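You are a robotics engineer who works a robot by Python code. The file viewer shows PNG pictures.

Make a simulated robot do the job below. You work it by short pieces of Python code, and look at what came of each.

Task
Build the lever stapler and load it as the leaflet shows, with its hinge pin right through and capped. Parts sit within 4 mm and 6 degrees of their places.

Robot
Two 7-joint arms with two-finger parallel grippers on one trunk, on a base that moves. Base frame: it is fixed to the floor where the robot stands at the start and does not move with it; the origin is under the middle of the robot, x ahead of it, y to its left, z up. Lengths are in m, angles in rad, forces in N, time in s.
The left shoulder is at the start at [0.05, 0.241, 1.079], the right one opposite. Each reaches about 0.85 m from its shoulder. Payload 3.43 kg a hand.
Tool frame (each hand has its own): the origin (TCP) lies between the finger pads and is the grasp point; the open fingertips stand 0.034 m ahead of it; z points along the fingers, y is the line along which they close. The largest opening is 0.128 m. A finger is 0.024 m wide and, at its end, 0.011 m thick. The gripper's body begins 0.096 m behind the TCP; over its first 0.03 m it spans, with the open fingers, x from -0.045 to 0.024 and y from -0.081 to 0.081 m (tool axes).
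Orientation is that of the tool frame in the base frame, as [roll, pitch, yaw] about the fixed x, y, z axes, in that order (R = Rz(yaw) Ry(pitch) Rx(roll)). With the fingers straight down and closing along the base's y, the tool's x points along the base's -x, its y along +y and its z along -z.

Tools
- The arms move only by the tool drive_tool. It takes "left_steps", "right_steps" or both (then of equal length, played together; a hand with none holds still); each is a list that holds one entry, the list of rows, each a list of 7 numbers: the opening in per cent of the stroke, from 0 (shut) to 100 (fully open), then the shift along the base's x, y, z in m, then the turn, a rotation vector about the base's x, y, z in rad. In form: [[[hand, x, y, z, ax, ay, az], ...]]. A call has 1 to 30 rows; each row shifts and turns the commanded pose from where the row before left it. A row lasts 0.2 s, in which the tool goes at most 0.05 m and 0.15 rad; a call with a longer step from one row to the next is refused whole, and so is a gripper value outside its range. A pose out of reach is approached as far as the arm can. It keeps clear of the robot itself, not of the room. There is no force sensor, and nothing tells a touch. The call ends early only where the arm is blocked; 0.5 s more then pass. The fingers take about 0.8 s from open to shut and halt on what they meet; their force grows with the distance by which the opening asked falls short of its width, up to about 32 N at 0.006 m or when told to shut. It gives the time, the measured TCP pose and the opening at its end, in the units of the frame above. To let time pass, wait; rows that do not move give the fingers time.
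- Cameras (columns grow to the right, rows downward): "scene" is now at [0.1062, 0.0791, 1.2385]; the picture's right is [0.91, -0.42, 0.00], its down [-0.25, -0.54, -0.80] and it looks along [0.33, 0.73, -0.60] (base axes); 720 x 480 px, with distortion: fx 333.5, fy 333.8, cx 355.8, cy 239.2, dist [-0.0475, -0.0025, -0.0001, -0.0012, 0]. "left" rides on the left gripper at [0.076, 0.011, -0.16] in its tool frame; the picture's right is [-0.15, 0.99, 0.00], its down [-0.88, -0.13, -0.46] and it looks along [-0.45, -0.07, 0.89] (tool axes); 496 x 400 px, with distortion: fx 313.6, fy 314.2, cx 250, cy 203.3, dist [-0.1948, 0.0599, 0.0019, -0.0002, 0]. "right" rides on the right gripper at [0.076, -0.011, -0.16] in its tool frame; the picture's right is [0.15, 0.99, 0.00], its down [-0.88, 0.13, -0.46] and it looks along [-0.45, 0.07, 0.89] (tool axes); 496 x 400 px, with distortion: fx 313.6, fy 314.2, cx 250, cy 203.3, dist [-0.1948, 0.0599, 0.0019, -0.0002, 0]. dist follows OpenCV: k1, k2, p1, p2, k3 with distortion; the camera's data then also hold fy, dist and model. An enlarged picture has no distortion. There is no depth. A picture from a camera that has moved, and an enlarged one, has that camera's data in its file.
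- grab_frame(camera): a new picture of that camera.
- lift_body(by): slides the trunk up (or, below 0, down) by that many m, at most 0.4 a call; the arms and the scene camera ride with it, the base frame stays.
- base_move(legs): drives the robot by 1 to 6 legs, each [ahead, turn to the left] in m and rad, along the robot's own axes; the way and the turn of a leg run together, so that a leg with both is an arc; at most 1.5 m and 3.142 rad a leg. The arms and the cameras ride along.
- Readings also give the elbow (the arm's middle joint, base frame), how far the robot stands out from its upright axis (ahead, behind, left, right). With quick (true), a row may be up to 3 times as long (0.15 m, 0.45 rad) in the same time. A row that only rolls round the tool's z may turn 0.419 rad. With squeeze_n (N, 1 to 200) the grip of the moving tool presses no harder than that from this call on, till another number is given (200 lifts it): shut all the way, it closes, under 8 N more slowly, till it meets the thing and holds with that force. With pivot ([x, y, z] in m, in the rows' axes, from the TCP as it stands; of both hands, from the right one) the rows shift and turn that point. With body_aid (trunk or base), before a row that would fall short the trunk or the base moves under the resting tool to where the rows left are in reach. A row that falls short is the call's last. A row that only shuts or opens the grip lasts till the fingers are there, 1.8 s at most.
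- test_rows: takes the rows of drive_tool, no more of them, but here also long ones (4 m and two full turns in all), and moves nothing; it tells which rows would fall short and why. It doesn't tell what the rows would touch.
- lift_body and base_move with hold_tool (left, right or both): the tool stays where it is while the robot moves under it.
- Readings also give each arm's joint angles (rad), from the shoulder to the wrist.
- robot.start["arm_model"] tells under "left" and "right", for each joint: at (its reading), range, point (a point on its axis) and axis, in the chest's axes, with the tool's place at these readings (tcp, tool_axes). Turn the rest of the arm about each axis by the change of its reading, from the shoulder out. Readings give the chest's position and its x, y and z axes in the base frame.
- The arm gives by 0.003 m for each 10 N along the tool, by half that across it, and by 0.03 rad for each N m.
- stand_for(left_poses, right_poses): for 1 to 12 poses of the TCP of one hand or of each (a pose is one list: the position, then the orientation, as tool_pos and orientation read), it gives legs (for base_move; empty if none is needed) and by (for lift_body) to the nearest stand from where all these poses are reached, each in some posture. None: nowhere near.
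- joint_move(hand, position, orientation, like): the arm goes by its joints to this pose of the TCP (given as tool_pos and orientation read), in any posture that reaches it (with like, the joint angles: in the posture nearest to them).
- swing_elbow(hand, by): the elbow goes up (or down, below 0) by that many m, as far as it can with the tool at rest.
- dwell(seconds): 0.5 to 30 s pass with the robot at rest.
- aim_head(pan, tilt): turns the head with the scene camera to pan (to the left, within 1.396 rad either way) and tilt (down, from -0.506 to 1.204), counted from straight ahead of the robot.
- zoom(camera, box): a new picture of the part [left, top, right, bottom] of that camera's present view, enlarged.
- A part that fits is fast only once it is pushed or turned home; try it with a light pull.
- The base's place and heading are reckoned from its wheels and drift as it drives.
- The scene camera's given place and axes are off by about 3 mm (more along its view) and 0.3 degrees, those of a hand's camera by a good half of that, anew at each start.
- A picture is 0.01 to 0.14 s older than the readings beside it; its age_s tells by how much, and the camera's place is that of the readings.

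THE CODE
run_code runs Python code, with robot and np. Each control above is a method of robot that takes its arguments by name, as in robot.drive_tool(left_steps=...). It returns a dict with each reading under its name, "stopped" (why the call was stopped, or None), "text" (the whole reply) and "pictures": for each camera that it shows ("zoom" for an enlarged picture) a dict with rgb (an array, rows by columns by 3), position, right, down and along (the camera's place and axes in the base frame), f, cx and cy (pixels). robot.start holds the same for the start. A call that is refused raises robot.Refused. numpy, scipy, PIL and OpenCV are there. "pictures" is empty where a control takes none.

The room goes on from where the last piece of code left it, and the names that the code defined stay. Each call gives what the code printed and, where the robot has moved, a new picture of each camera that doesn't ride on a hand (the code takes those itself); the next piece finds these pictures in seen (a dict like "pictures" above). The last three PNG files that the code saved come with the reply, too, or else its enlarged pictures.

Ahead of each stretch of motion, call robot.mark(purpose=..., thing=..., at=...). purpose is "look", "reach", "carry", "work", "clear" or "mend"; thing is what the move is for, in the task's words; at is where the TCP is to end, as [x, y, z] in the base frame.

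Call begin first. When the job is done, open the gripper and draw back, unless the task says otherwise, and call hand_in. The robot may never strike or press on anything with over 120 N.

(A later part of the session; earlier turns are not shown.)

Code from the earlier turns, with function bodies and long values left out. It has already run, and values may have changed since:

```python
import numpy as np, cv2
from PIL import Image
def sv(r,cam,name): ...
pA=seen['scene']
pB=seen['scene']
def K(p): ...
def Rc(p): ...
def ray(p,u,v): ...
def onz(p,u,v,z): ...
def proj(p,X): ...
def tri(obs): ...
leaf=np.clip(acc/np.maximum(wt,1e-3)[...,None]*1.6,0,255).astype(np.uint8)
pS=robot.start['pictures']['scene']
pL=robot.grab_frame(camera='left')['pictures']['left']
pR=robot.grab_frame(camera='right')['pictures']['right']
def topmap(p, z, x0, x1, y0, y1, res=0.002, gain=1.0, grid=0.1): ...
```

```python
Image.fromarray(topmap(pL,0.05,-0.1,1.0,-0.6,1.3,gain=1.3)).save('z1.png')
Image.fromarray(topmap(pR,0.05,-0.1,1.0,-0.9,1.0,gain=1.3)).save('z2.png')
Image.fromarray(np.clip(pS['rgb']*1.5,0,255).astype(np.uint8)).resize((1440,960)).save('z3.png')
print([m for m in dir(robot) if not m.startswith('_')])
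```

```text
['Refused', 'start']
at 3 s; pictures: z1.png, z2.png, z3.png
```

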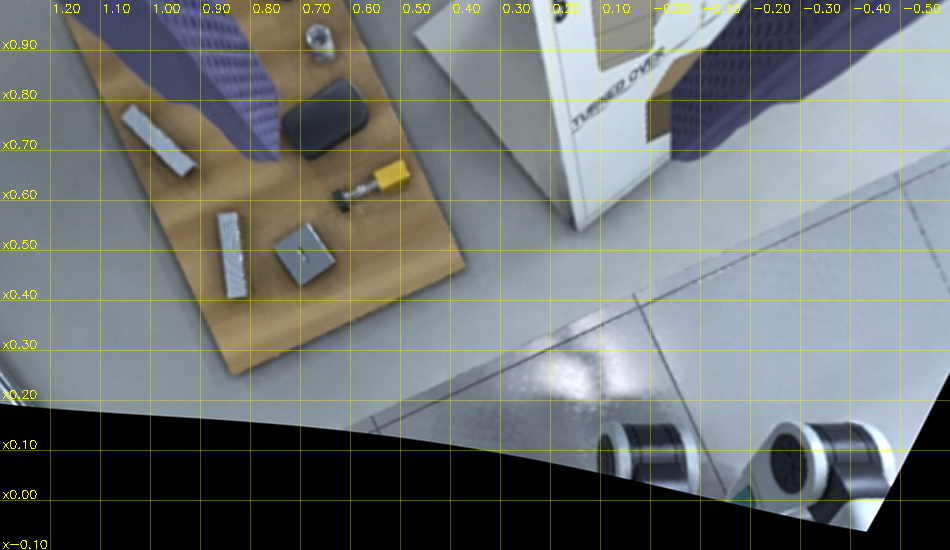

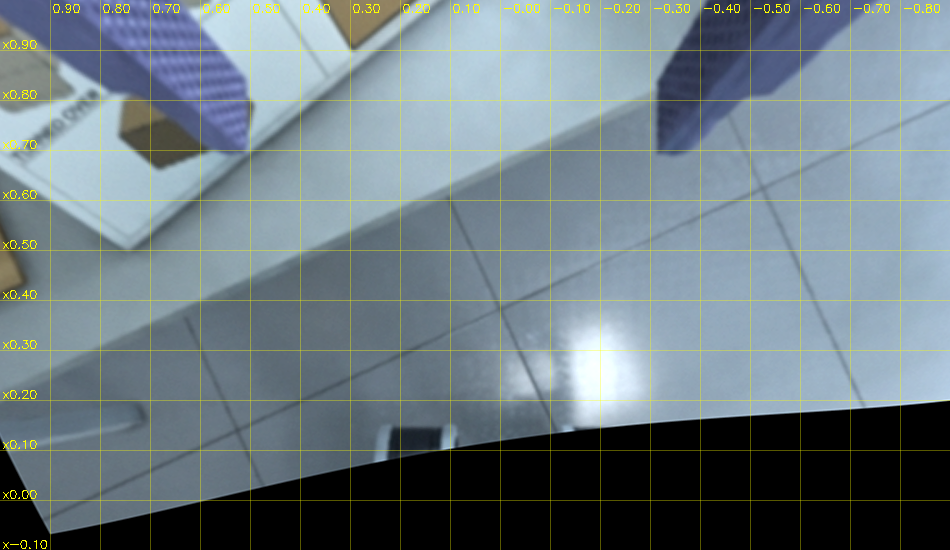

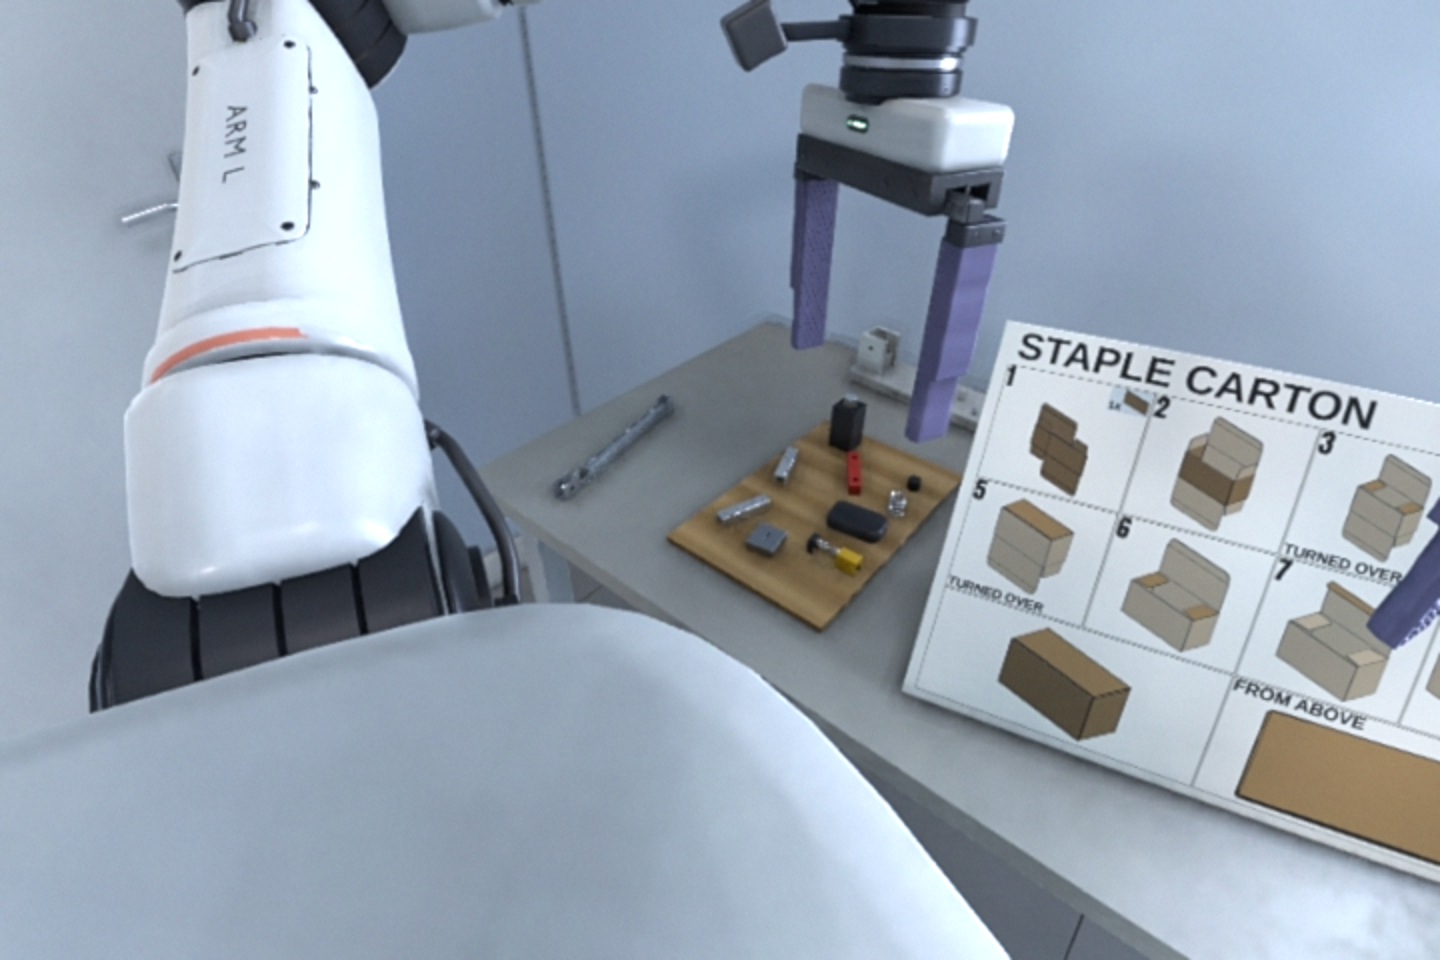

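```python
th=0.433
U=np.array([np.cos(th),np.sin(th),0]);V=np.array([-np.sin(th),np.cos(th),0]);Z=np.array([0,0,1.])
def uv(X): X=np.array(X);return np.round(np.array([X@U,X@V,X[2]]),4)
def xy(u,v,z): return U*u+V*v+Z*z
print('skirt',uv(onz(pS,247,292,0.0)),uv(onz(pS,247,279,0.1)))
o=np.array(pS['position'])
for (a,b) in [(287,205),(262,5),(62,110)]:
    d=ray(pS,a,b); print(uv(o),uv(d),uv(o+d*(1.08-o@U)/(d@U)))
for n,(a,b) in dict(nl=(239,236),fl=(385,160),base_nl=(425,191),base_n2=(487,217),mag0=(280,248),mag1=(335,205),b0=(333,268),b1=(410,315),b2=(413,210)).items():
    print(n,uv(onz(pS,a,b,0.772)))
for X in [(0.5016,0.407,1.037),(0.7437,0.075,1.04),(0.38,0.313,0.775),(0.645,-0.014,0.775)]: print('leaflet',uv(X))
print('lever peg',tri([(pA,465.5,199.7),(pB,128,290)]))
from scipy.spatial.transform import Rotation as Ro
def Rdown(yaw,tilt=0):
    # tool pointing down, camera side toward -heading; tilt>0 points the fingers forward
    return Ro.from_euler('z',yaw).as_matrix()@Ro.from_euler('y',-tilt).as_matrix()@np.diag([-1,1,-1.])
def pose(p,R): return [float(x) for x in list(p)+list(Ro.from_matrix(R).as_euler('xyz'))]
for t in [0,0.3,0.6]:
    r=robot.stand_for(left_poses=[pose(xy(0.96,0.45,0.83),Rdown(th,t)),pose(xy(0.96,0.25,0.83),Rdown(th,t))]);print(t,r['text'])
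```

```text
skirt [0.679 1.234 0.   ] [0.6868 1.2115 0.1   ]
[0.1296 0.0272 1.2385] [ 0.5069  0.6995 -0.5037] [1.08   1.3387 0.294 ]
[0.1296 0.0272 1.2385] [ 0.5909  0.8066 -0.0165] [1.08   1.3245 1.212 ]
[0.1296 0.0272 1.2385] [ 0.1346  0.972  -0.1924] [ 1.08    6.8903 -0.1199]
nl [0.432  0.6518 0.772 ]
fl [1.0126 0.6517 0.772 ]
base_nl [0.9111 0.432  0.772 ]
base_n2 [0.8966 0.2373 0.772 ]
mag0 [0.4664 0.5413 0.772 ]
mag1 [0.6835 0.576  0.772 ]
b0 [0.4955 0.4036 0.772 ]
b1 [0.4939 0.2111 0.772 ]
b2 [0.7996 0.4016 0.772 ]
leaflet [0.6261 0.159  1.037 ]
leaflet [ 0.7065 -0.244   1.04  ]
leaflet [0.4763 0.1247 0.775 ]
leaflet [ 0.5796 -0.2833  0.775 ]
lever peg (array([ 0.6334483 , -0.00251307,  1.00176903]), [array([0.3, 3.6]), array([-2.2, -3.4])])
0 legs: [[0.0, 1.374], [0.3824, 0.0], [0.0, -2.421]]
by: -0.1
0.3 legs: [[0.0, 1.326], [0.3092, 0.0], [0.0, -1.85]]
by: 0.0
0.6 legs: [[0.0, 0.983], [0.2704, 0.0], [0.0, -0.983]]
by: 0.0
at 3 s; pictures: scene
```

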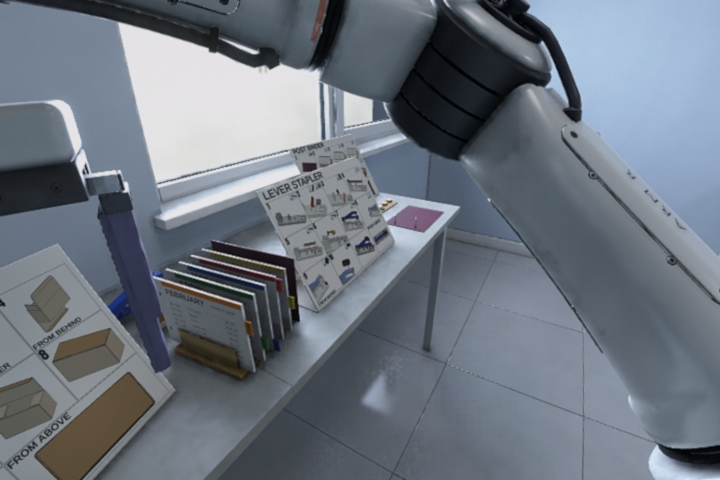

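```python
pBz=sv(robot.zoom(camera='scene', box=[80,240,200,330]),'zoom','z1.png')
pBz2=sv(robot.zoom(camera='scene', box=[130,220,330,400]),'zoom','z2.png')
for z in [0.80,0.83,0.86]:
    print(z,uv(onz(pA,465.5,199.7,z)),uv(onz(pA,441,213,z)))
for n,(a,b) in dict(rack_nl=(241,380),rack_fl=(176,350),rack_r=(298,322)).items(): print(n,uv(onz(pB,a,b,0.772)))
print('feb TL',uv(tri([(pA,475.5,202),(pB,153,277)])[0]),'feb TR',uv(tri([(pA,555,266),(pB,244,302)])[0]))
print('box',uv(onz(pA,450,249,0.772)))
```

```text
0.8 [ 0.9492 -0.4664  0.8   ] [ 0.8849 -0.3697  0.8   ]
0.83 [ 0.8951 -0.4375  0.83  ] [ 0.8351 -0.3474  0.83  ]
0.86 [ 0.841  -0.4087  0.86  ] [ 0.7853 -0.3251  0.86  ]
rack_nl [ 0.5024 -0.3639  0.772 ]
rack_fl [ 0.6704 -0.3466  0.772 ]
rack_r [ 0.5171 -0.5409  0.772 ]
feb TL [ 0.7214 -0.3687  0.917 ] feb TR [ 0.4995 -0.3987  0.9232]
box [ 0.7615 -0.3525  0.772 ]
at 3 s; pictures: z1.png, z2.png
```

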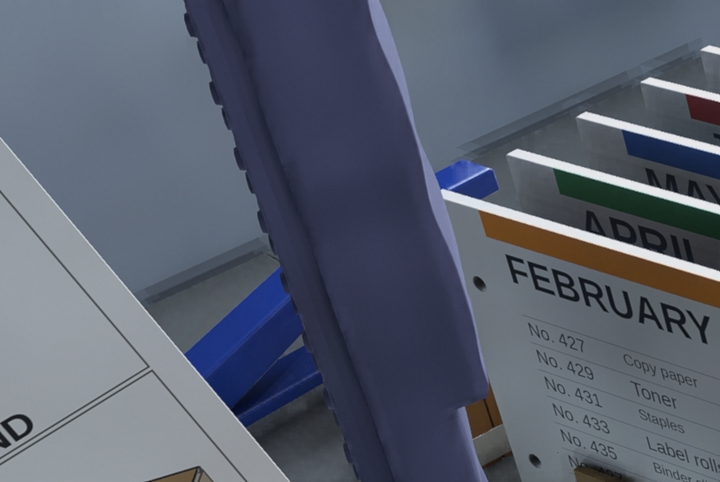

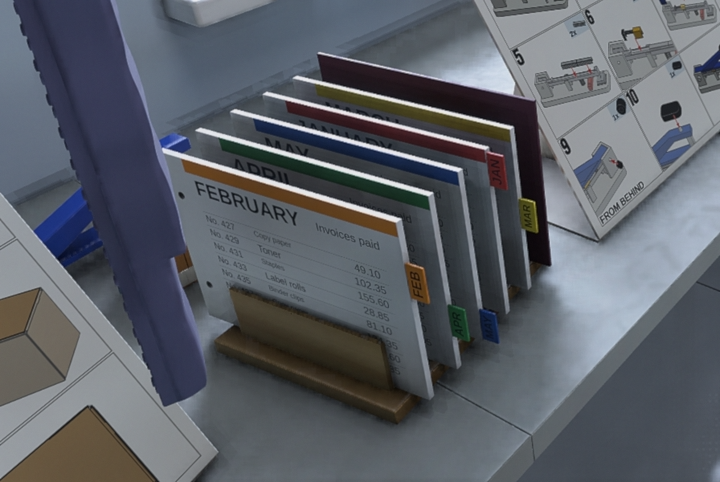

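```python
AM=robot.start['arm_model']
def fk(h,q):
    m=AM[h];R=np.eye(3);t=np.zeros(3);pts=[];axs=[]
    for i in range(7):
        a=np.array(m['axis'][i]);a=a/np.linalg.norm(a);p=np.array(m['point'][i])
        pts.append(R@p+t);axs.append(R@a)
        Ri=Ro.from_rotvec(a*(q[i]-m['at'][i])).as_matrix()
        t=R@(p-Ri@p)+t;R=R@Ri
    return R@np.array(m['tcp'])+t,R@np.array(m['tool_axes']).T,np.array(pts),np.array(axs)
def ik(h,p,R,q0,n=150,mid=0.0):
    q=np.array(q0,float);rg=np.array(AM[h]['range'])
    for it in range(n):
        pp,RR,pts,axs=fk(h,q)
        e=np.r_[p-pp,0.3*Ro.from_matrix(R@RR.T).as_rotvec()]
        if np.linalg.norm(e)<1e-4:break
        J=np.vstack([np.cross(axs,pp-pts).T,0.3*axs.T])
        act=np.ones(7,bool)
        for k in range(3):
            Ja=J*act;dq=Ja.T@np.linalg.solve(Ja@Ja.T+1e-4*np.eye(6),e)
            hit=((q<=rg[:,0]+0.0301)&(dq<0))|((q>=rg[:,1]-0.0301)&(dq>0))
            if not hit.any():break
            act&=~hit
        q=np.clip(q+dq*min(1,0.3/max(1e-9,np.abs(dq).max())),rg[:,0]+0.03,rg[:,1]-0.03)
    return q,np.linalg.norm(e)
for h in ['left','right']:
    p,R,pts,axs=fk(h,np.zeros(7));print(h,np.round(p,3),np.round(R,2));print(np.round(pts,3));print(np.round(axs,2))
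for t in [0,0.3]:
  for yaw in [0,np.pi]:
    r=robot.stand_for(right_poses=[pose(xy(0.88,-0.35,0.85),Rdown(th+np.pi/2+yaw,t))]);print('R',t,yaw,r['text'])
    r=robot.stand_for(left_poses=[pose(xy(0.88,-0.35,0.85),Rdown(th+np.pi/2+yaw,t))]);print('L',t,yaw,r['text'])
```

```text
left [ 0.05   0.241 -0.846] [[-1.  0. -0.]
 [ 0.  1. -0.]
 [ 0. -0. -1.]]
[[ 0.05   0.177  0.   ]
 [ 0.05   0.241  0.   ]
 [ 0.05   0.241 -0.093]
 [ 0.07   0.241 -0.31 ]
 [ 0.05   0.241 -0.406]
 [ 0.05   0.241 -0.61 ]
 [ 0.05   0.241 -0.665]]
[[ 0. -1.  0.]
 [ 1.  0. -0.]
 [ 0. -0.  1.]
 [ 0. -1. -0.]
 [ 0. -0.  1.]
 [-0. -1. -0.]
 [ 0.  0.  1.]]
right [ 0.05  -0.241 -0.846] [[-1. -0. -0.]
 [-0.  1.  0.]
 [ 0.  0. -1.]]
[[ 0.05  -0.177  0.   ]
 [ 0.05  -0.241  0.   ]
 [ 0.05  -0.241 -0.093]
 [ 0.07  -0.241 -0.31 ]
 [ 0.05  -0.241 -0.406]
 [ 0.05  -0.241 -0.61 ]
 [ 0.05  -0.241 -0.665]]
[[ 0. -1.  0.]
 [-1.  0.  0.]
 [ 0. -0. -1.]
 [-0. -1. -0.]
 [ 0.  0. -1.]
 [ 0. -1. -0.]
 [-0.  0. -1.]]
R 0 0 legs: [[0.225, 0.0], [0.0, 1.047]]
by: 0.0
L 0 0 legs: [[0.0, -0.644], [0.375, 0.0], [0.0, 0.12]]
by: 0.0
R 0 3.141592653589793 legs: [[0.225, 0.0], [0.0, 1.047]]
by: 0.0
L 0 3.141592653589793 legs: [[0.0, -0.644], [0.375, 0.0], [0.0, 0.12]]
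by: 0.0
R 0.3 0 legs: [[0.0, -0.464], [0.3354, 0.0], [0.0, 1.511]]
by: 0.0
L 0.3 0 legs: [[0.0, -0.785], [0.5303, 0.0], [0.0, 0.262]]
by: 0.0
R 0.3 3.141592653589793 legs: [[0.225, 0.0], [0.0, 1.047]]
by: 0.0
L 0.3 3.141592653589793 legs: [[0.0, -0.644], [0.375, 0.0], [0.0, 0.12]]
by: 0.0
at 3 s; pictures: scene
```

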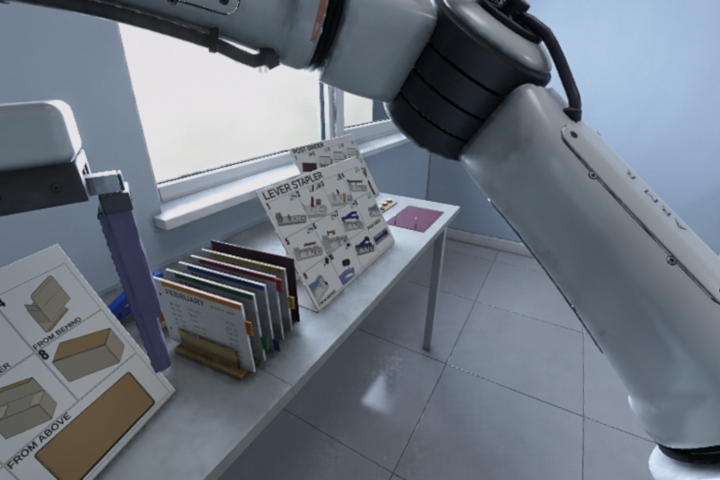

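```python
def legs_end(legs,s=(0,0,0)):
    x,y,h=s
    for a,t in legs:
        if abs(t)<1e-6: x+=a*np.cos(h);y+=a*np.sin(h)
        else:
            x+=a/t*(np.sin(h+t)-np.sin(h));y+=-a/t*(np.cos(h+t)-np.cos(h))
        h+=t
    return x,y,h
for (u,v) in [(0.95,-0.35),(1.0,-0.35),(1.05,0.0),(1.1,0.0),(1.2,0.0)]:
    r=robot.stand_for(right_poses=[pose(xy(u,v,0.95),Rdown(th))])
    if r.get('legs') is not None:
        x,y,h=legs_end(r['legs']);print(u,v,uv([x,y,0]),round(h-th,2),r['by'])
    else: print(u,v,r['text'])
r=robot.stand_for(right_poses=[pose(xy(0.85,-0.24,0.85),Rdown(th))],left_poses=[pose(xy(0.85,0.24,0.85),Rdown(th))]);print(r['text'])
if r.get('legs') is not None:
    x,y,h=legs_end(r['legs']);print(uv([x,y,0]),h-th)
r=robot.stand_for(right_poses=[pose(xy(0.9,-0.24,0.85),Rdown(th))],left_poses=[pose(xy(0.9,0.24,0.85),Rdown(th))]);print(r['text'])
if r.get('legs') is not None:
    x,y,h=legs_end(r['legs']);print(uv([x,y,0]),h-th)
```

```text
0.95 -0.35 [ 0.1777 -0.3302  0.    ] 1.14 0.1
1.0 -0.35 legs: None
by: None
1.05 0.0 legs: None
by: None
1.1 0.0 legs: None
by: None
1.2 0.0 legs: None
by: None
legs: [[0.0, 0.588], [0.2704, 0.0], [0.0, -0.326]]
by: 0.0
[0.2672 0.0417 0.    ] -0.17100000000000004
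legs: None
by: None
at 3 s; pictures: scene
```

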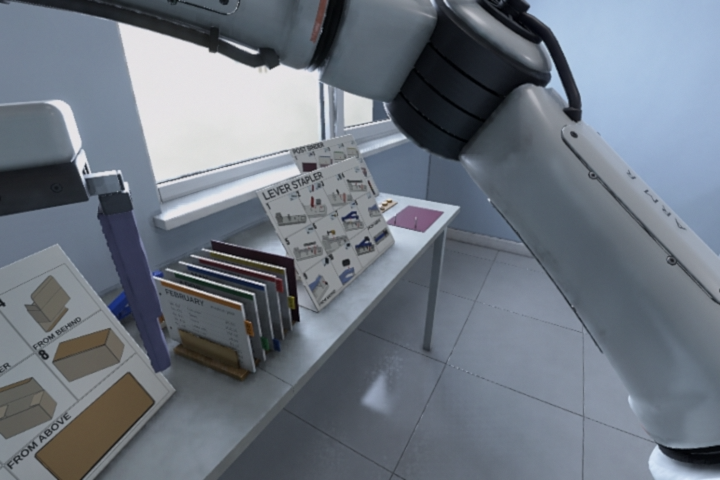

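```python
def L(a): return [float(x) for x in a]
def show(r):
    for h in ['left','right']:
        print(h,'uv',uv(r[h+'_tool_pos']),'rpy',r[h+'_orientation'],'open',r[h+'_opening'],'q',r[h+'_joint angles'],'elb',uv(r[h+'_elbow']))
    x,y,hh=r['robot x, y, heading'];print('t',r['t'],'robot',uv([x,y,0]),round(hh-th,3),'chest',r['chest position'],'head',r['head pan, tilt'],'out',r['stands out'],'stopped',r['stopped'])
robot.mark(purpose='reach',thing='lever',at=L(xy(0.88,-0.35,0.86)))
r=robot.lift_body(by=0.14);show(r)
r=robot.base_move(legs=[[0.05,0.0],[0.16,0.98]]);show(r)
r=robot.aim_head(pan=-1.0,tilt=0.7);show(r)
```

```text
left uv [0.499  0.214  1.1948] rpy [-3.14, 0.001, -3.141] open 0.1279 q [-0.061, 2.143, 0.339, 1.796, 2.189, -1.669, 0.374] elb [0.2826 0.4171 1.3896]
right uv [ 0.3525 -0.12    1.2501] rpy [3.14, 0.0, 3.141] open 0.1278 q [2.185, 0.063, -1.463, 1.344, -0.988, 1.82, -1.749] elb [ 0.1738 -0.3472  1.3989]
t 5.4 robot [ 0.0001 -0.0003  0.    ] -0.43 chest [0.001, 0.0004, 1.2192] head [-0.6, 0.452] out [0.415, 0.28, 0.57, 0.3] stopped None
left uv [0.2818 0.5248 1.1962] rpy [-3.14, -0.001, -2.14] open 0.1279 q [-0.061, 2.143, 0.342, 1.792, 2.19, -1.669, 0.372] elb [-0.0086  0.4527  1.3931]
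right uv [0.4858 0.2216 1.2502] rpy [3.139, 0.002, -2.141] open 0.1278 q [2.185, 0.063, -1.463, 1.344, -0.99, 1.822, -1.749] elb [ 0.5791 -0.0516  1.4025]
t 8.9 robot [ 0.1972 -0.0137  0.    ] 0.573 chest [0.1822, 0.0707, 1.2191] head [-0.6, 0.452] out [0.415, 0.28, 0.569, 0.3] stopped None
left uv [0.2816 0.5255 1.1959] rpy [-3.14, -0.001, -2.14] open 0.1279 q [-0.061, 2.145, 0.34, 1.792, 2.19, -1.669, 0.372] elb [-0.0086  0.4527  1.3931]
right uv [0.4856 0.2221 1.2502] rpy [3.139, 0.0, -2.141] open 0.1278 q [2.185, 0.063, -1.461, 1.344, -0.99, 1.822, -1.749] elb [ 0.5791 -0.0516  1.4025]
t 10.2 robot [ 0.1972 -0.0136  0.    ] 0.573 chest [0.182, 0.0712, 1.2191] head [-1.0, 0.7] out [0.415, 0.28, 0.57, 0.3] stopped None
at 10 s; pictures: scene
```

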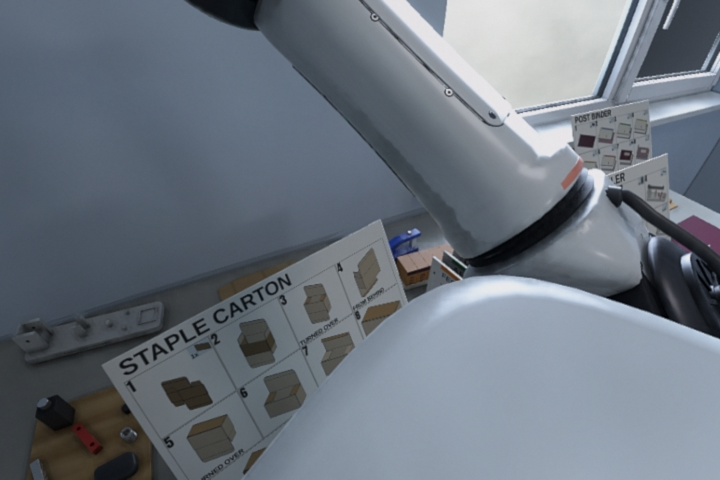

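```python
pC=seen['scene']
pCz=sv(robot.zoom(camera='scene', box=[370,210,470,290]),'zoom','z1.png')
pCb=sv(robot.zoom(camera='scene', box=[0,280,180,380]),'zoom','z2.png')
pC_R=robot.grab_frame(camera='right')['pictures']['right']
pC_L=robot.grab_frame(camera='left')['pictures']['left']
Image.fromarray(np.hstack([pC_L['rgb'],pC_R['rgb']])).save('z3.png')
X,e=tri([(pA,465.5,199.7),(pC,410,231)]);print(uv(X),e)
```

```text
[ 0.8912 -0.4295  0.8303] [array([-2.3,  0.8]), array([ 2.1, -1. ])]
at 10 s; pictures: z1.png, z2.png, z3.png
```

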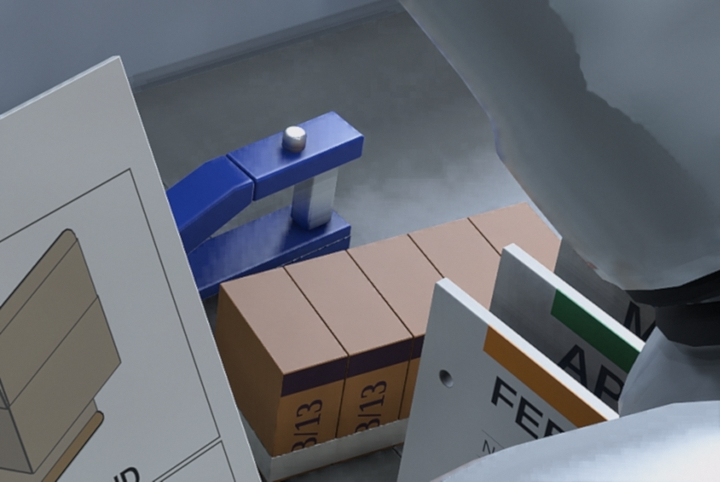

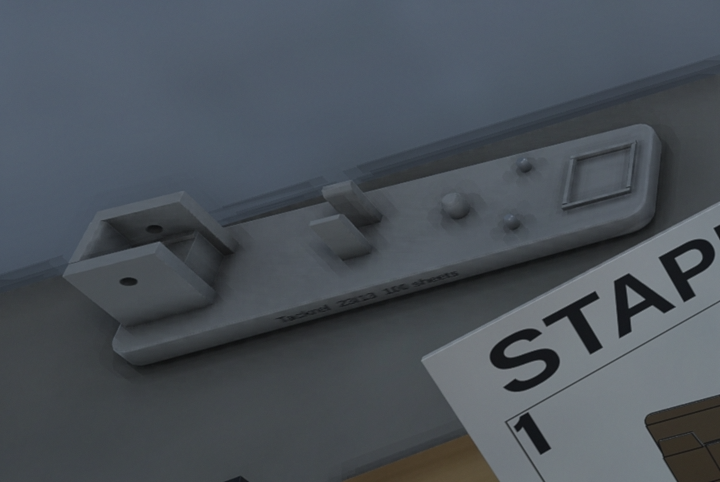

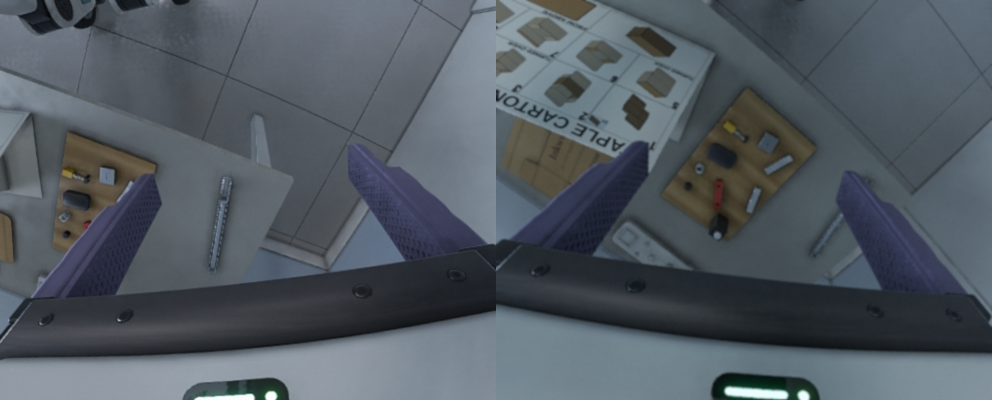

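```python
def tmap(p,z,u0,u1,v0,v1,res=0.001,gain=1.0,grid=0.05):
    # table frame: up = +u, left = +v
    q=dict(p);T=np.array([U,V,Z])
    for k in ['position','right','down','along']: q[k]=T@np.array(p[k])
    return topmap(q,z,u0,u1,v0,v1,res,gain,grid)
pMz=robot.zoom(camera='left', box=[160,165,290,280])['pictures']['zoom']
pBd=robot.zoom(camera='right', box=[160,80,330,250])['pictures']['zoom']
a=np.hstack([pMz['rgb'][:394,:496],pBd['rgb'][:394,:496]]) if pMz['rgb'].shape[0]>=394 else pMz['rgb']
Image.fromarray(np.clip(a*1.5,0,255).astype(np.uint8)).resize((a.shape[1]*3//2,a.shape[0]*3//2)).save('z1.png')
Image.fromarray(tmap(pCb,0.787,0.85,1.08,0.12,0.5,res=0.0004,gain=2,grid=0.02)).save('z2.png')
Image.fromarray(np.hstack([tmap(pC_R,0.775,0.35,1.1,0.0,0.72,gain=1.5),tmap(pC_L,0.775,0.35,1.1,0.0,0.72,gain=1.5)])).save('z3.png')
```

```text
at 10 s; pictures: z1.png, z2.png, z3.png
```

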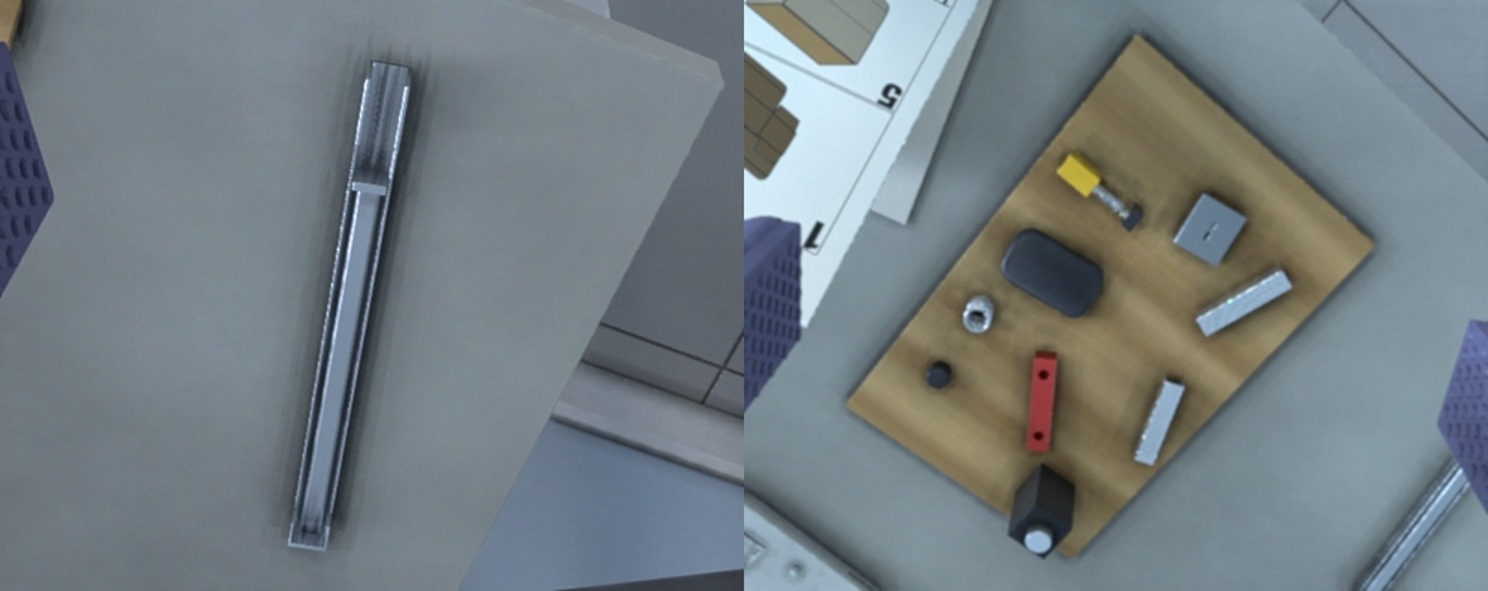

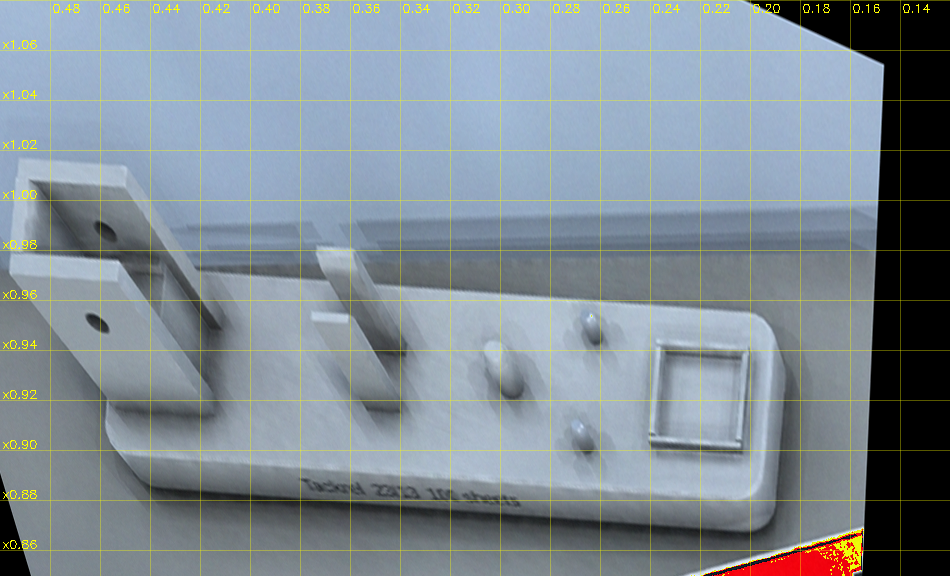

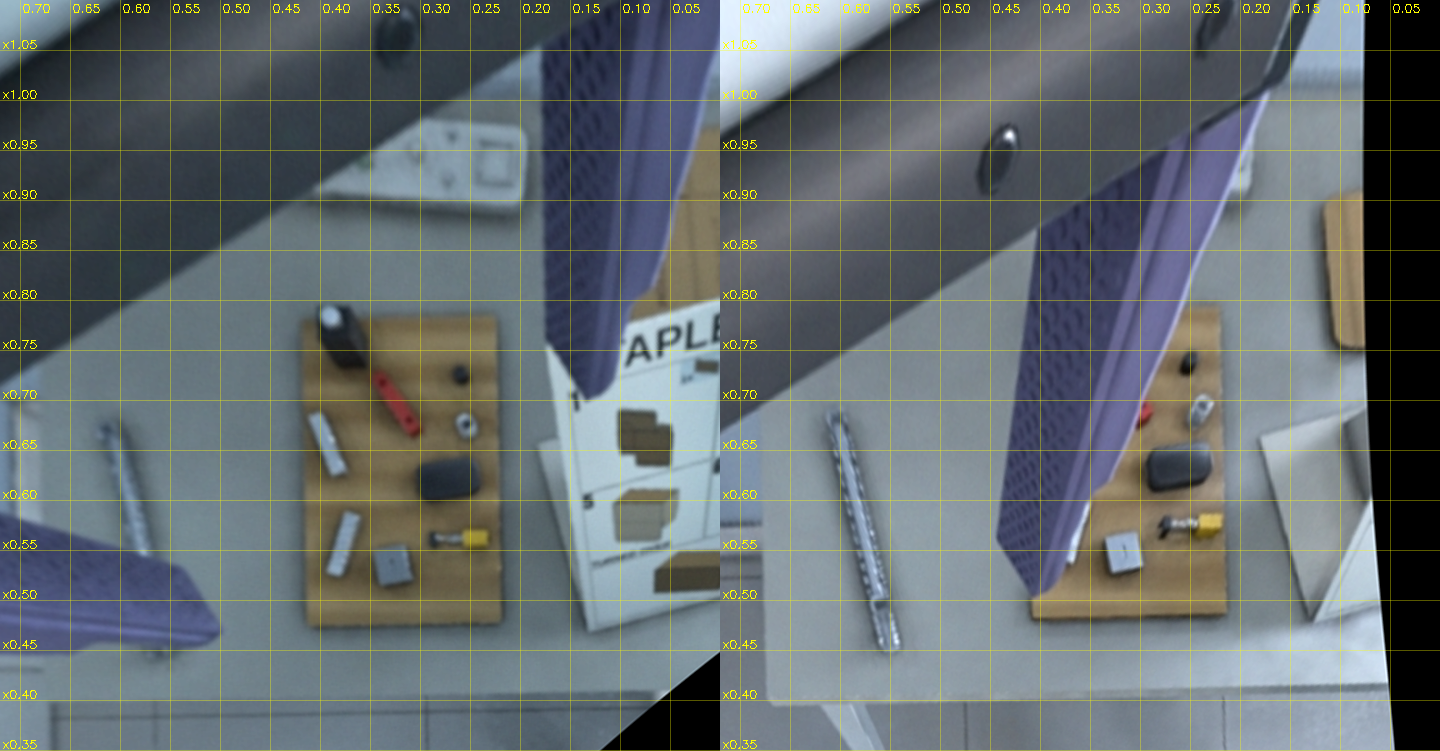

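```python
from scipy.spatial.transform import Slerp
from scipy.ndimage import gaussian_filter1d
ST=r
def cur(h): return np.array(ST[h+'_tool_pos']),Ro.from_euler('xyz',ST[h+'_orientation']).as_matrix()
OPEN={'left':100.,'right':100.}
def pct(w): return float(np.clip(w/0.128*100,0,100))
def mkpath(h,wps,v=0.042,w=0.125,rnd=0.5,endv=0.3,start=None,n=None):
    p0,R0=start if start else cur(h)
    P=[p0];Rs=[R0];O=[OPEN[h]]
    for wp in wps:
        P.append(np.array(wp[0],float));Rs.append(wp[1] if wp[1] is not None else Rs[-1]);O.append(wp[2] if len(wp)>2 and wp[2] is not None else O[-1])
    s=[0]
    for i in range(1,len(P)):
        vv=wps[i-1][3] if len(wps[i-1])>3 else v
        s.append(s[-1]+max(np.linalg.norm(P[i]-P[i-1])/vv,Ro.from_matrix(Rs[i]@Rs[i-1].T).magnitude()/w,0.05))
    S=s[-1];N=max(2,int(np.ceil(S+ (1.5 if S>2 else 0.5))))
    if n: N=n
    k=np.arange(N)+0.5;sp=np.minimum(1,np.minimum(0.35+0.45*k,endv+0.4*(N-k-0.5)));ss=np.r_[0,np.cumsum(sp)];ss=ss/ss[-1]*S
    M=400;sd=np.linspace(0,S,M)
    Pd=np.stack([np.interp(sd,s,np.array(P)[:,j]) for j in range(3)],1)
    if rnd and len(P)>2:
        sg=rnd/S*M;pad=min(M-1,int(4*sg)+1)
        ext=np.vstack([2*Pd[0]-Pd[pad:0:-1],Pd,2*Pd[-1]-Pd[-2:-pad-2:-1]])
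        Pd=gaussian_filter1d(ext,sg,axis=0,mode='nearest')[pad:pad+M]
    Pk=np.stack([np.interp(ss,sd,Pd[:,j]) for j in range(3)],1);Pk[0]=P[0];Pk[-1]=P[-1]
    Rk=Slerp(s,Ro.from_matrix(np.array(Rs)))(np.clip(ss,0,S));Ok=np.interp(ss,s,O)
    rows=[[float(Ok[i+1])]+L(Pk[i+1]-Pk[i])+L((Rk[i+1]*Rk[i].inv()).as_rotvec()) for i in range(N)]
    if max(np.linalg.norm(x[1:4]) for x in rows)>0.0495 or max(np.linalg.norm(x[4:]) for x in rows)>0.148:
        return mkpath(h,wps,v,w,rnd,endv,start,N+1)
    return rows,Pk,Rk
def drive(h,rows,**kw):
    global ST
    for i in range(0,len(rows),30):
        ST=robot.drive_tool(**{h+'_steps':[rows[i:i+30]]},**kw)
        if ST['stopped']: print('STOPPED',ST['stopped']);break
    OPEN[h]=rows[-1][0]
    return ST
def go(h,wps,kw={},**k):
    rows,Pk,Rk=mkpath(h,wps,**k);drive(h,rows,**kw)
    p,R=cur(h);print(h,'rows',len(rows),'err mm',np.round((uv(p-Pk[-1]))*1000,1),'rot',np.round(uv(Ro.from_matrix(R@Rk[-1].as_matrix().T).as_rotvec()),3),'at',uv(p),'open',ST[h+'_opening'],'q',ST[h+'_joint angles'],'elb',uv(ST[h+'_elbow']))
def test(h,wps,**k):
    rows,Pk,Rk=mkpath(h,wps,**k);print(len(rows),robot.test_rows(**{h+'_steps':[rows[:30]]})['text'])
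def sim(h,wps,chest=None,q0=None,every=3,**k):
    rows,Pk,Rk=mkpath(h,wps,**k)
    c,A=chest if chest else (np.array(ST['chest position']),np.array(ST['chest axes']).T)
    q=np.array(ST[h+'_joint angles'] if q0 is None else q0)
    for i in range(1,len(Pk)):
        q,e=ik(h,A.T@(Pk[i]-c),A.T@Rk[i].as_matrix(),q)
        pts=fk(h,q)[2]@A.T+c
        if i%every==0 or i==len(Pk)-1 or e>1e-3: print(i,'tcp',np.round(uv(Pk[i]),2),'elb',np.round(uv(pts[3]),2),'wr',np.round(uv(pts[5]),2),np.round(q,2),'e%.3f'%e)
    return q
def RD(yaw,tilt=0): return Rdown(th+yaw,tilt)
print(ST['chest axes'])
wps=[(xy(0.66,-0.1,1.2),RD(-0.6),70),(xy(0.84,-0.31,1.06),RD(-1.4),60),(xy(0.87,-0.31,0.97),RD(-np.pi/2),50)]
sim('right',wps);test('right',wps)
test('right',wps+[(xy(0.88,-0.31,0.83),RD(-np.pi/2),50)])
```

```text
[[0.5383, 0.8427, 0.0], [-0.8427, 0.5383, 0.0], [0.0, 0.0, 1.0]]
3 tcp [0.53 0.14 1.24] elb [ 0.62 -0.14  1.39] wr [0.53 0.14 1.47] [ 2.2   0.38 -1.51  1.65 -0.95  1.8  -1.46] e0.000
6 tcp [0.59 0.04 1.22] elb [ 0.63 -0.25  1.37] wr [0.59 0.04 1.46] [ 2.24  0.74 -1.58  1.88 -0.95  1.83 -1.25] e0.000
9 tcp [ 0.64 -0.06  1.21] elb [ 0.62 -0.34  1.33] wr [ 0.64 -0.06  1.44] [ 2.28  1.07 -1.65  1.96 -1.03  1.93 -1.13] e0.000
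12 tcp [ 0.71 -0.15  1.16] elb [ 0.59 -0.4   1.28] wr [ 0.71 -0.15  1.4 ] [ 2.31  1.34 -1.8   1.91 -1.24  1.97 -1.15] e0.000
15 tcp [ 0.78 -0.24  1.11] elb [ 0.57 -0.43  1.24] wr [ 0.78 -0.24  1.35] [ 2.23  1.48 -1.88  1.71 -1.46  1.91 -1.22] e0.000
18 tcp [ 0.84 -0.31  1.05] elb [ 0.57 -0.42  1.24] wr [ 0.84 -0.31  1.28] [ 2.12  1.48 -1.98  1.39 -1.55  1.72 -1.25] e0.000
21 tcp [ 0.87 -0.31  0.97] elb [ 0.59 -0.41  1.24] wr [ 0.87 -0.31  1.21] [ 1.95  1.41 -2.08  1.25 -1.47  1.47 -1.17] e0.000
21 every row is in reach
24 every row is in reach
at 10 s; pictures: scene
```

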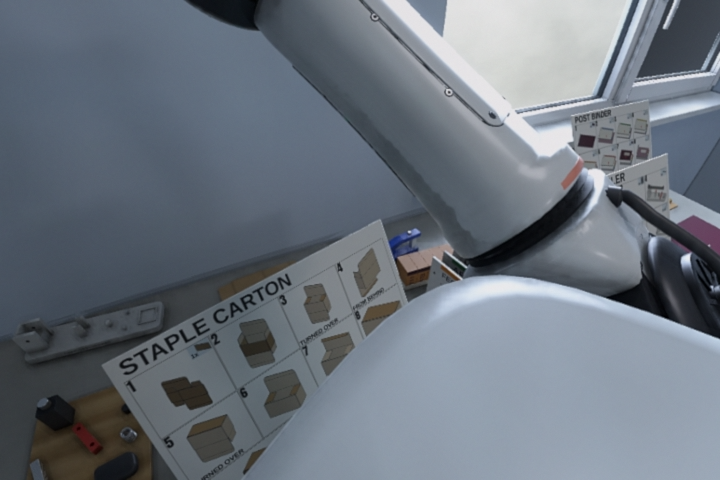

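```python
go('right',[(xy(0.66,-0.1,1.2),RD(-0.6),70),(xy(0.81,-0.28,1.11),RD(-1.35),60),(xy(0.865,-0.31,1.01),RD(-np.pi/2),50)])
def cam(h): return robot.grab_frame(camera=h)['pictures'][h]
def zm(h,box): return robot.zoom(camera=h,box=[int(b) for b in box])['pictures']['zoom']
def save(im,name,g=1.0,s=1):
    im=np.clip(np.asarray(im,float)*g,0,255).astype(np.uint8)
    if s!=1: im=cv2.resize(im,None,fx=s,fy=s,interpolation=cv2.INTER_CUBIC)
    Image.fromarray(im).save(name)
l1=cam('right');save(l1['rgb'],'z1.png',1.3,2)
l1z=zm('right',[150,60,380,280]);save(l1z['rgb'],'z2.png',1.3,2)
```

```text
right rows 20 err mm [-0.9  0.6 -1.4] rot [ 0.002 -0.006 -0.004] at [ 0.8641 -0.3094  1.0086] open 0.068 q [1.857, 1.44, -1.833, 1.292, -1.541, 1.599, -1.152] elb [ 0.5792 -0.4136  1.2364]
at 15 s; pictures: scene, z1.png, z2.png
```

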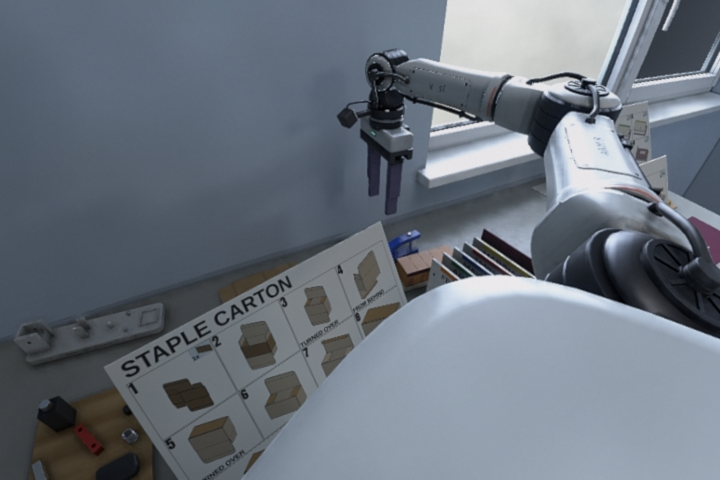

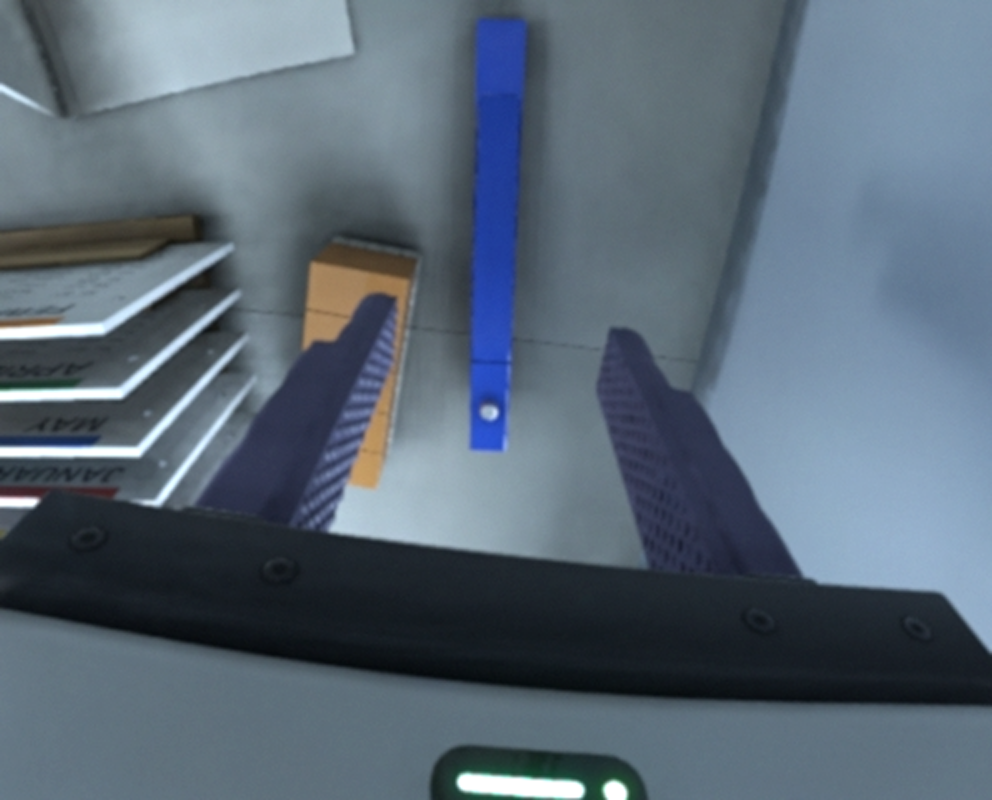

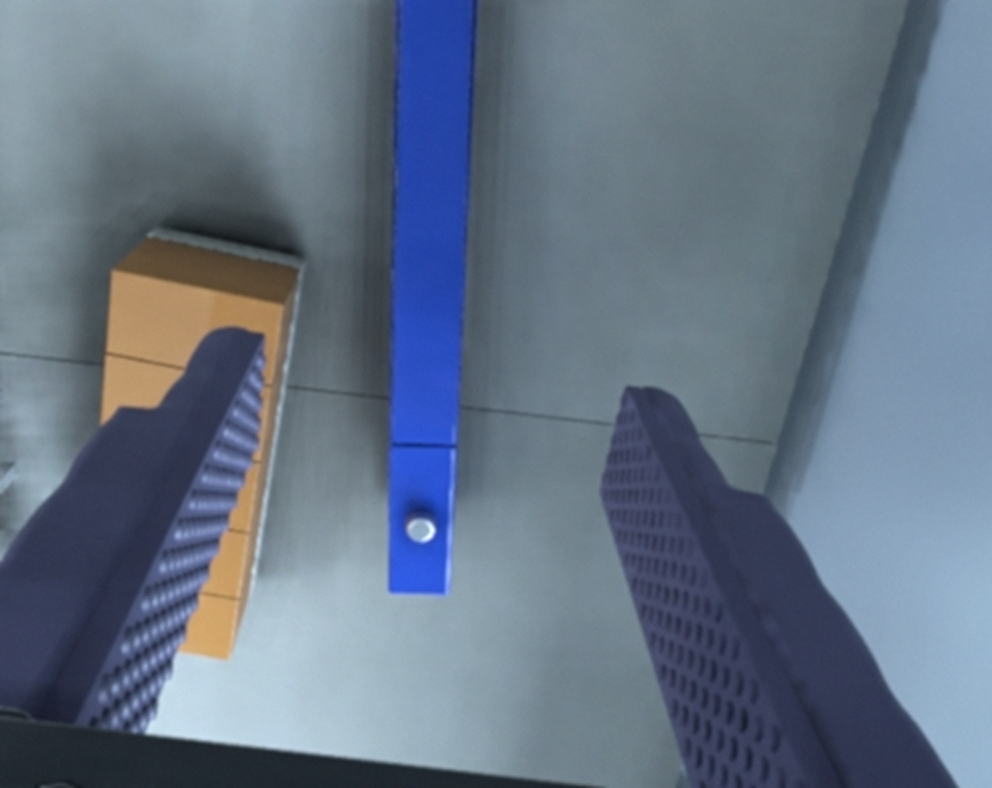

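```python
for nm,a,b in [('peg',(210,265),(295,132)),('fr_near',(194.5,296),(363,138)),('fr_far',(223.5,297),(334,112)),('kn_near',(195.5,222),(255,178))]:
    X,e=tri([(l1z,*a),(pCz,*b)]);print(nm,uv(X),e)
for z in [0.79,0.80]:
    print(z,uv(onz(l1,239,9.5,z)),uv(onz(l1,262.5,10,z)),uv(onz(l1,240,48,z)),uv(onz(l1,261,48,z)))
l1r=zm('right',[210,0,292,66]);save(l1r['rgb'],'z1.png',1.3,1.5)
l1f=zm('right',[205,165,287,231]);save(l1f['rgb'],'z2.png',1.3,1.5)
print(robot.grab_frame(camera='right')['text'])
```

```text
peg [ 0.8708 -0.4043  0.8457] [array([-1.3,  3.7]), array([-5.9,  2.9])]
fr_near [ 0.8637 -0.4354  0.8373] [array([-0.8,  2.8]), array([-4.5,  2.6])]
fr_far [ 0.8851 -0.4343  0.8362] [array([-1. ,  3.3]), array([-5.3,  3. ])]
kn_near [ 0.8564 -0.3759  0.8413] [array([-1.8,  4.6]), array([-7.6,  3.1])]
0.79 [ 0.8345 -0.1893  0.79  ] [ 0.8602 -0.186   0.79  ] [ 0.8414 -0.2308  0.79  ] [ 0.8649 -0.2273  0.79  ]
0.8 [ 0.8349 -0.1904  0.8   ] [ 0.8599 -0.1872  0.8   ] [ 0.8416 -0.2308  0.8   ] [ 0.8646 -0.2274  0.8   ]
taken
at 15 s; pictures: z1.png, z2.png
```

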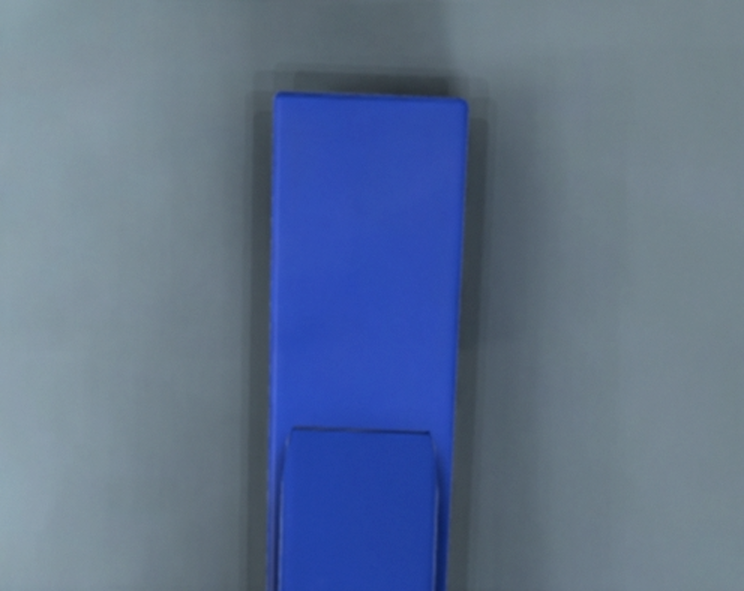

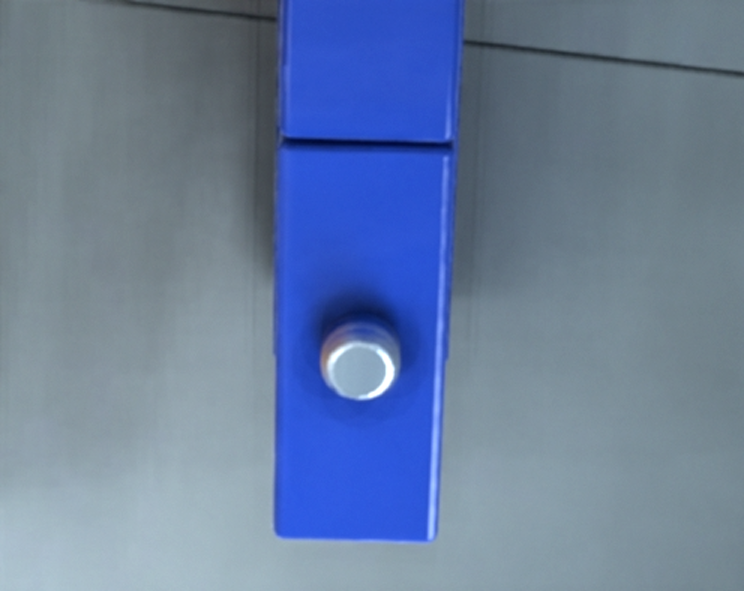

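```python
print('box corner',uv(onz(l1,209,126,0.772)),uv(onz(l1,206,131,0.82)))
ly=-np.pi/2+0.109
def lv(s): return np.array([0.8474+s*np.cos(ly),-0.1888+s*np.sin(ly)])
go('right',[(xy(*lv(0.13),0.885),RD(ly),32)])
l2=cam('right');save(l2['rgb'],'z1.png',1.3,2)
l2f=zm('right',[200,215,300,295]);save(l2f['rgb'],'z2.png',1.3,1.5)
l2r=zm('right',[200,0,330,104]);save(l2r['rgb'],'z3.png',1.3,1.5)
```

```text
box corner [ 0.8144 -0.3311  0.772 ] [ 0.8161 -0.3254  0.82  ]
right rows 5 err mm [ 0.7 -0.1  0.7] rot [-0.005  0.005  0.003] at [ 0.8623 -0.3182  0.8857] open 0.0412 q [1.566, 1.395, -1.92, 1.216, -1.445, 1.246, -1.309] elb [ 0.5918 -0.4048  1.2168]
at 17 s; pictures: scene, z1.png, z2.png, z3.png
```

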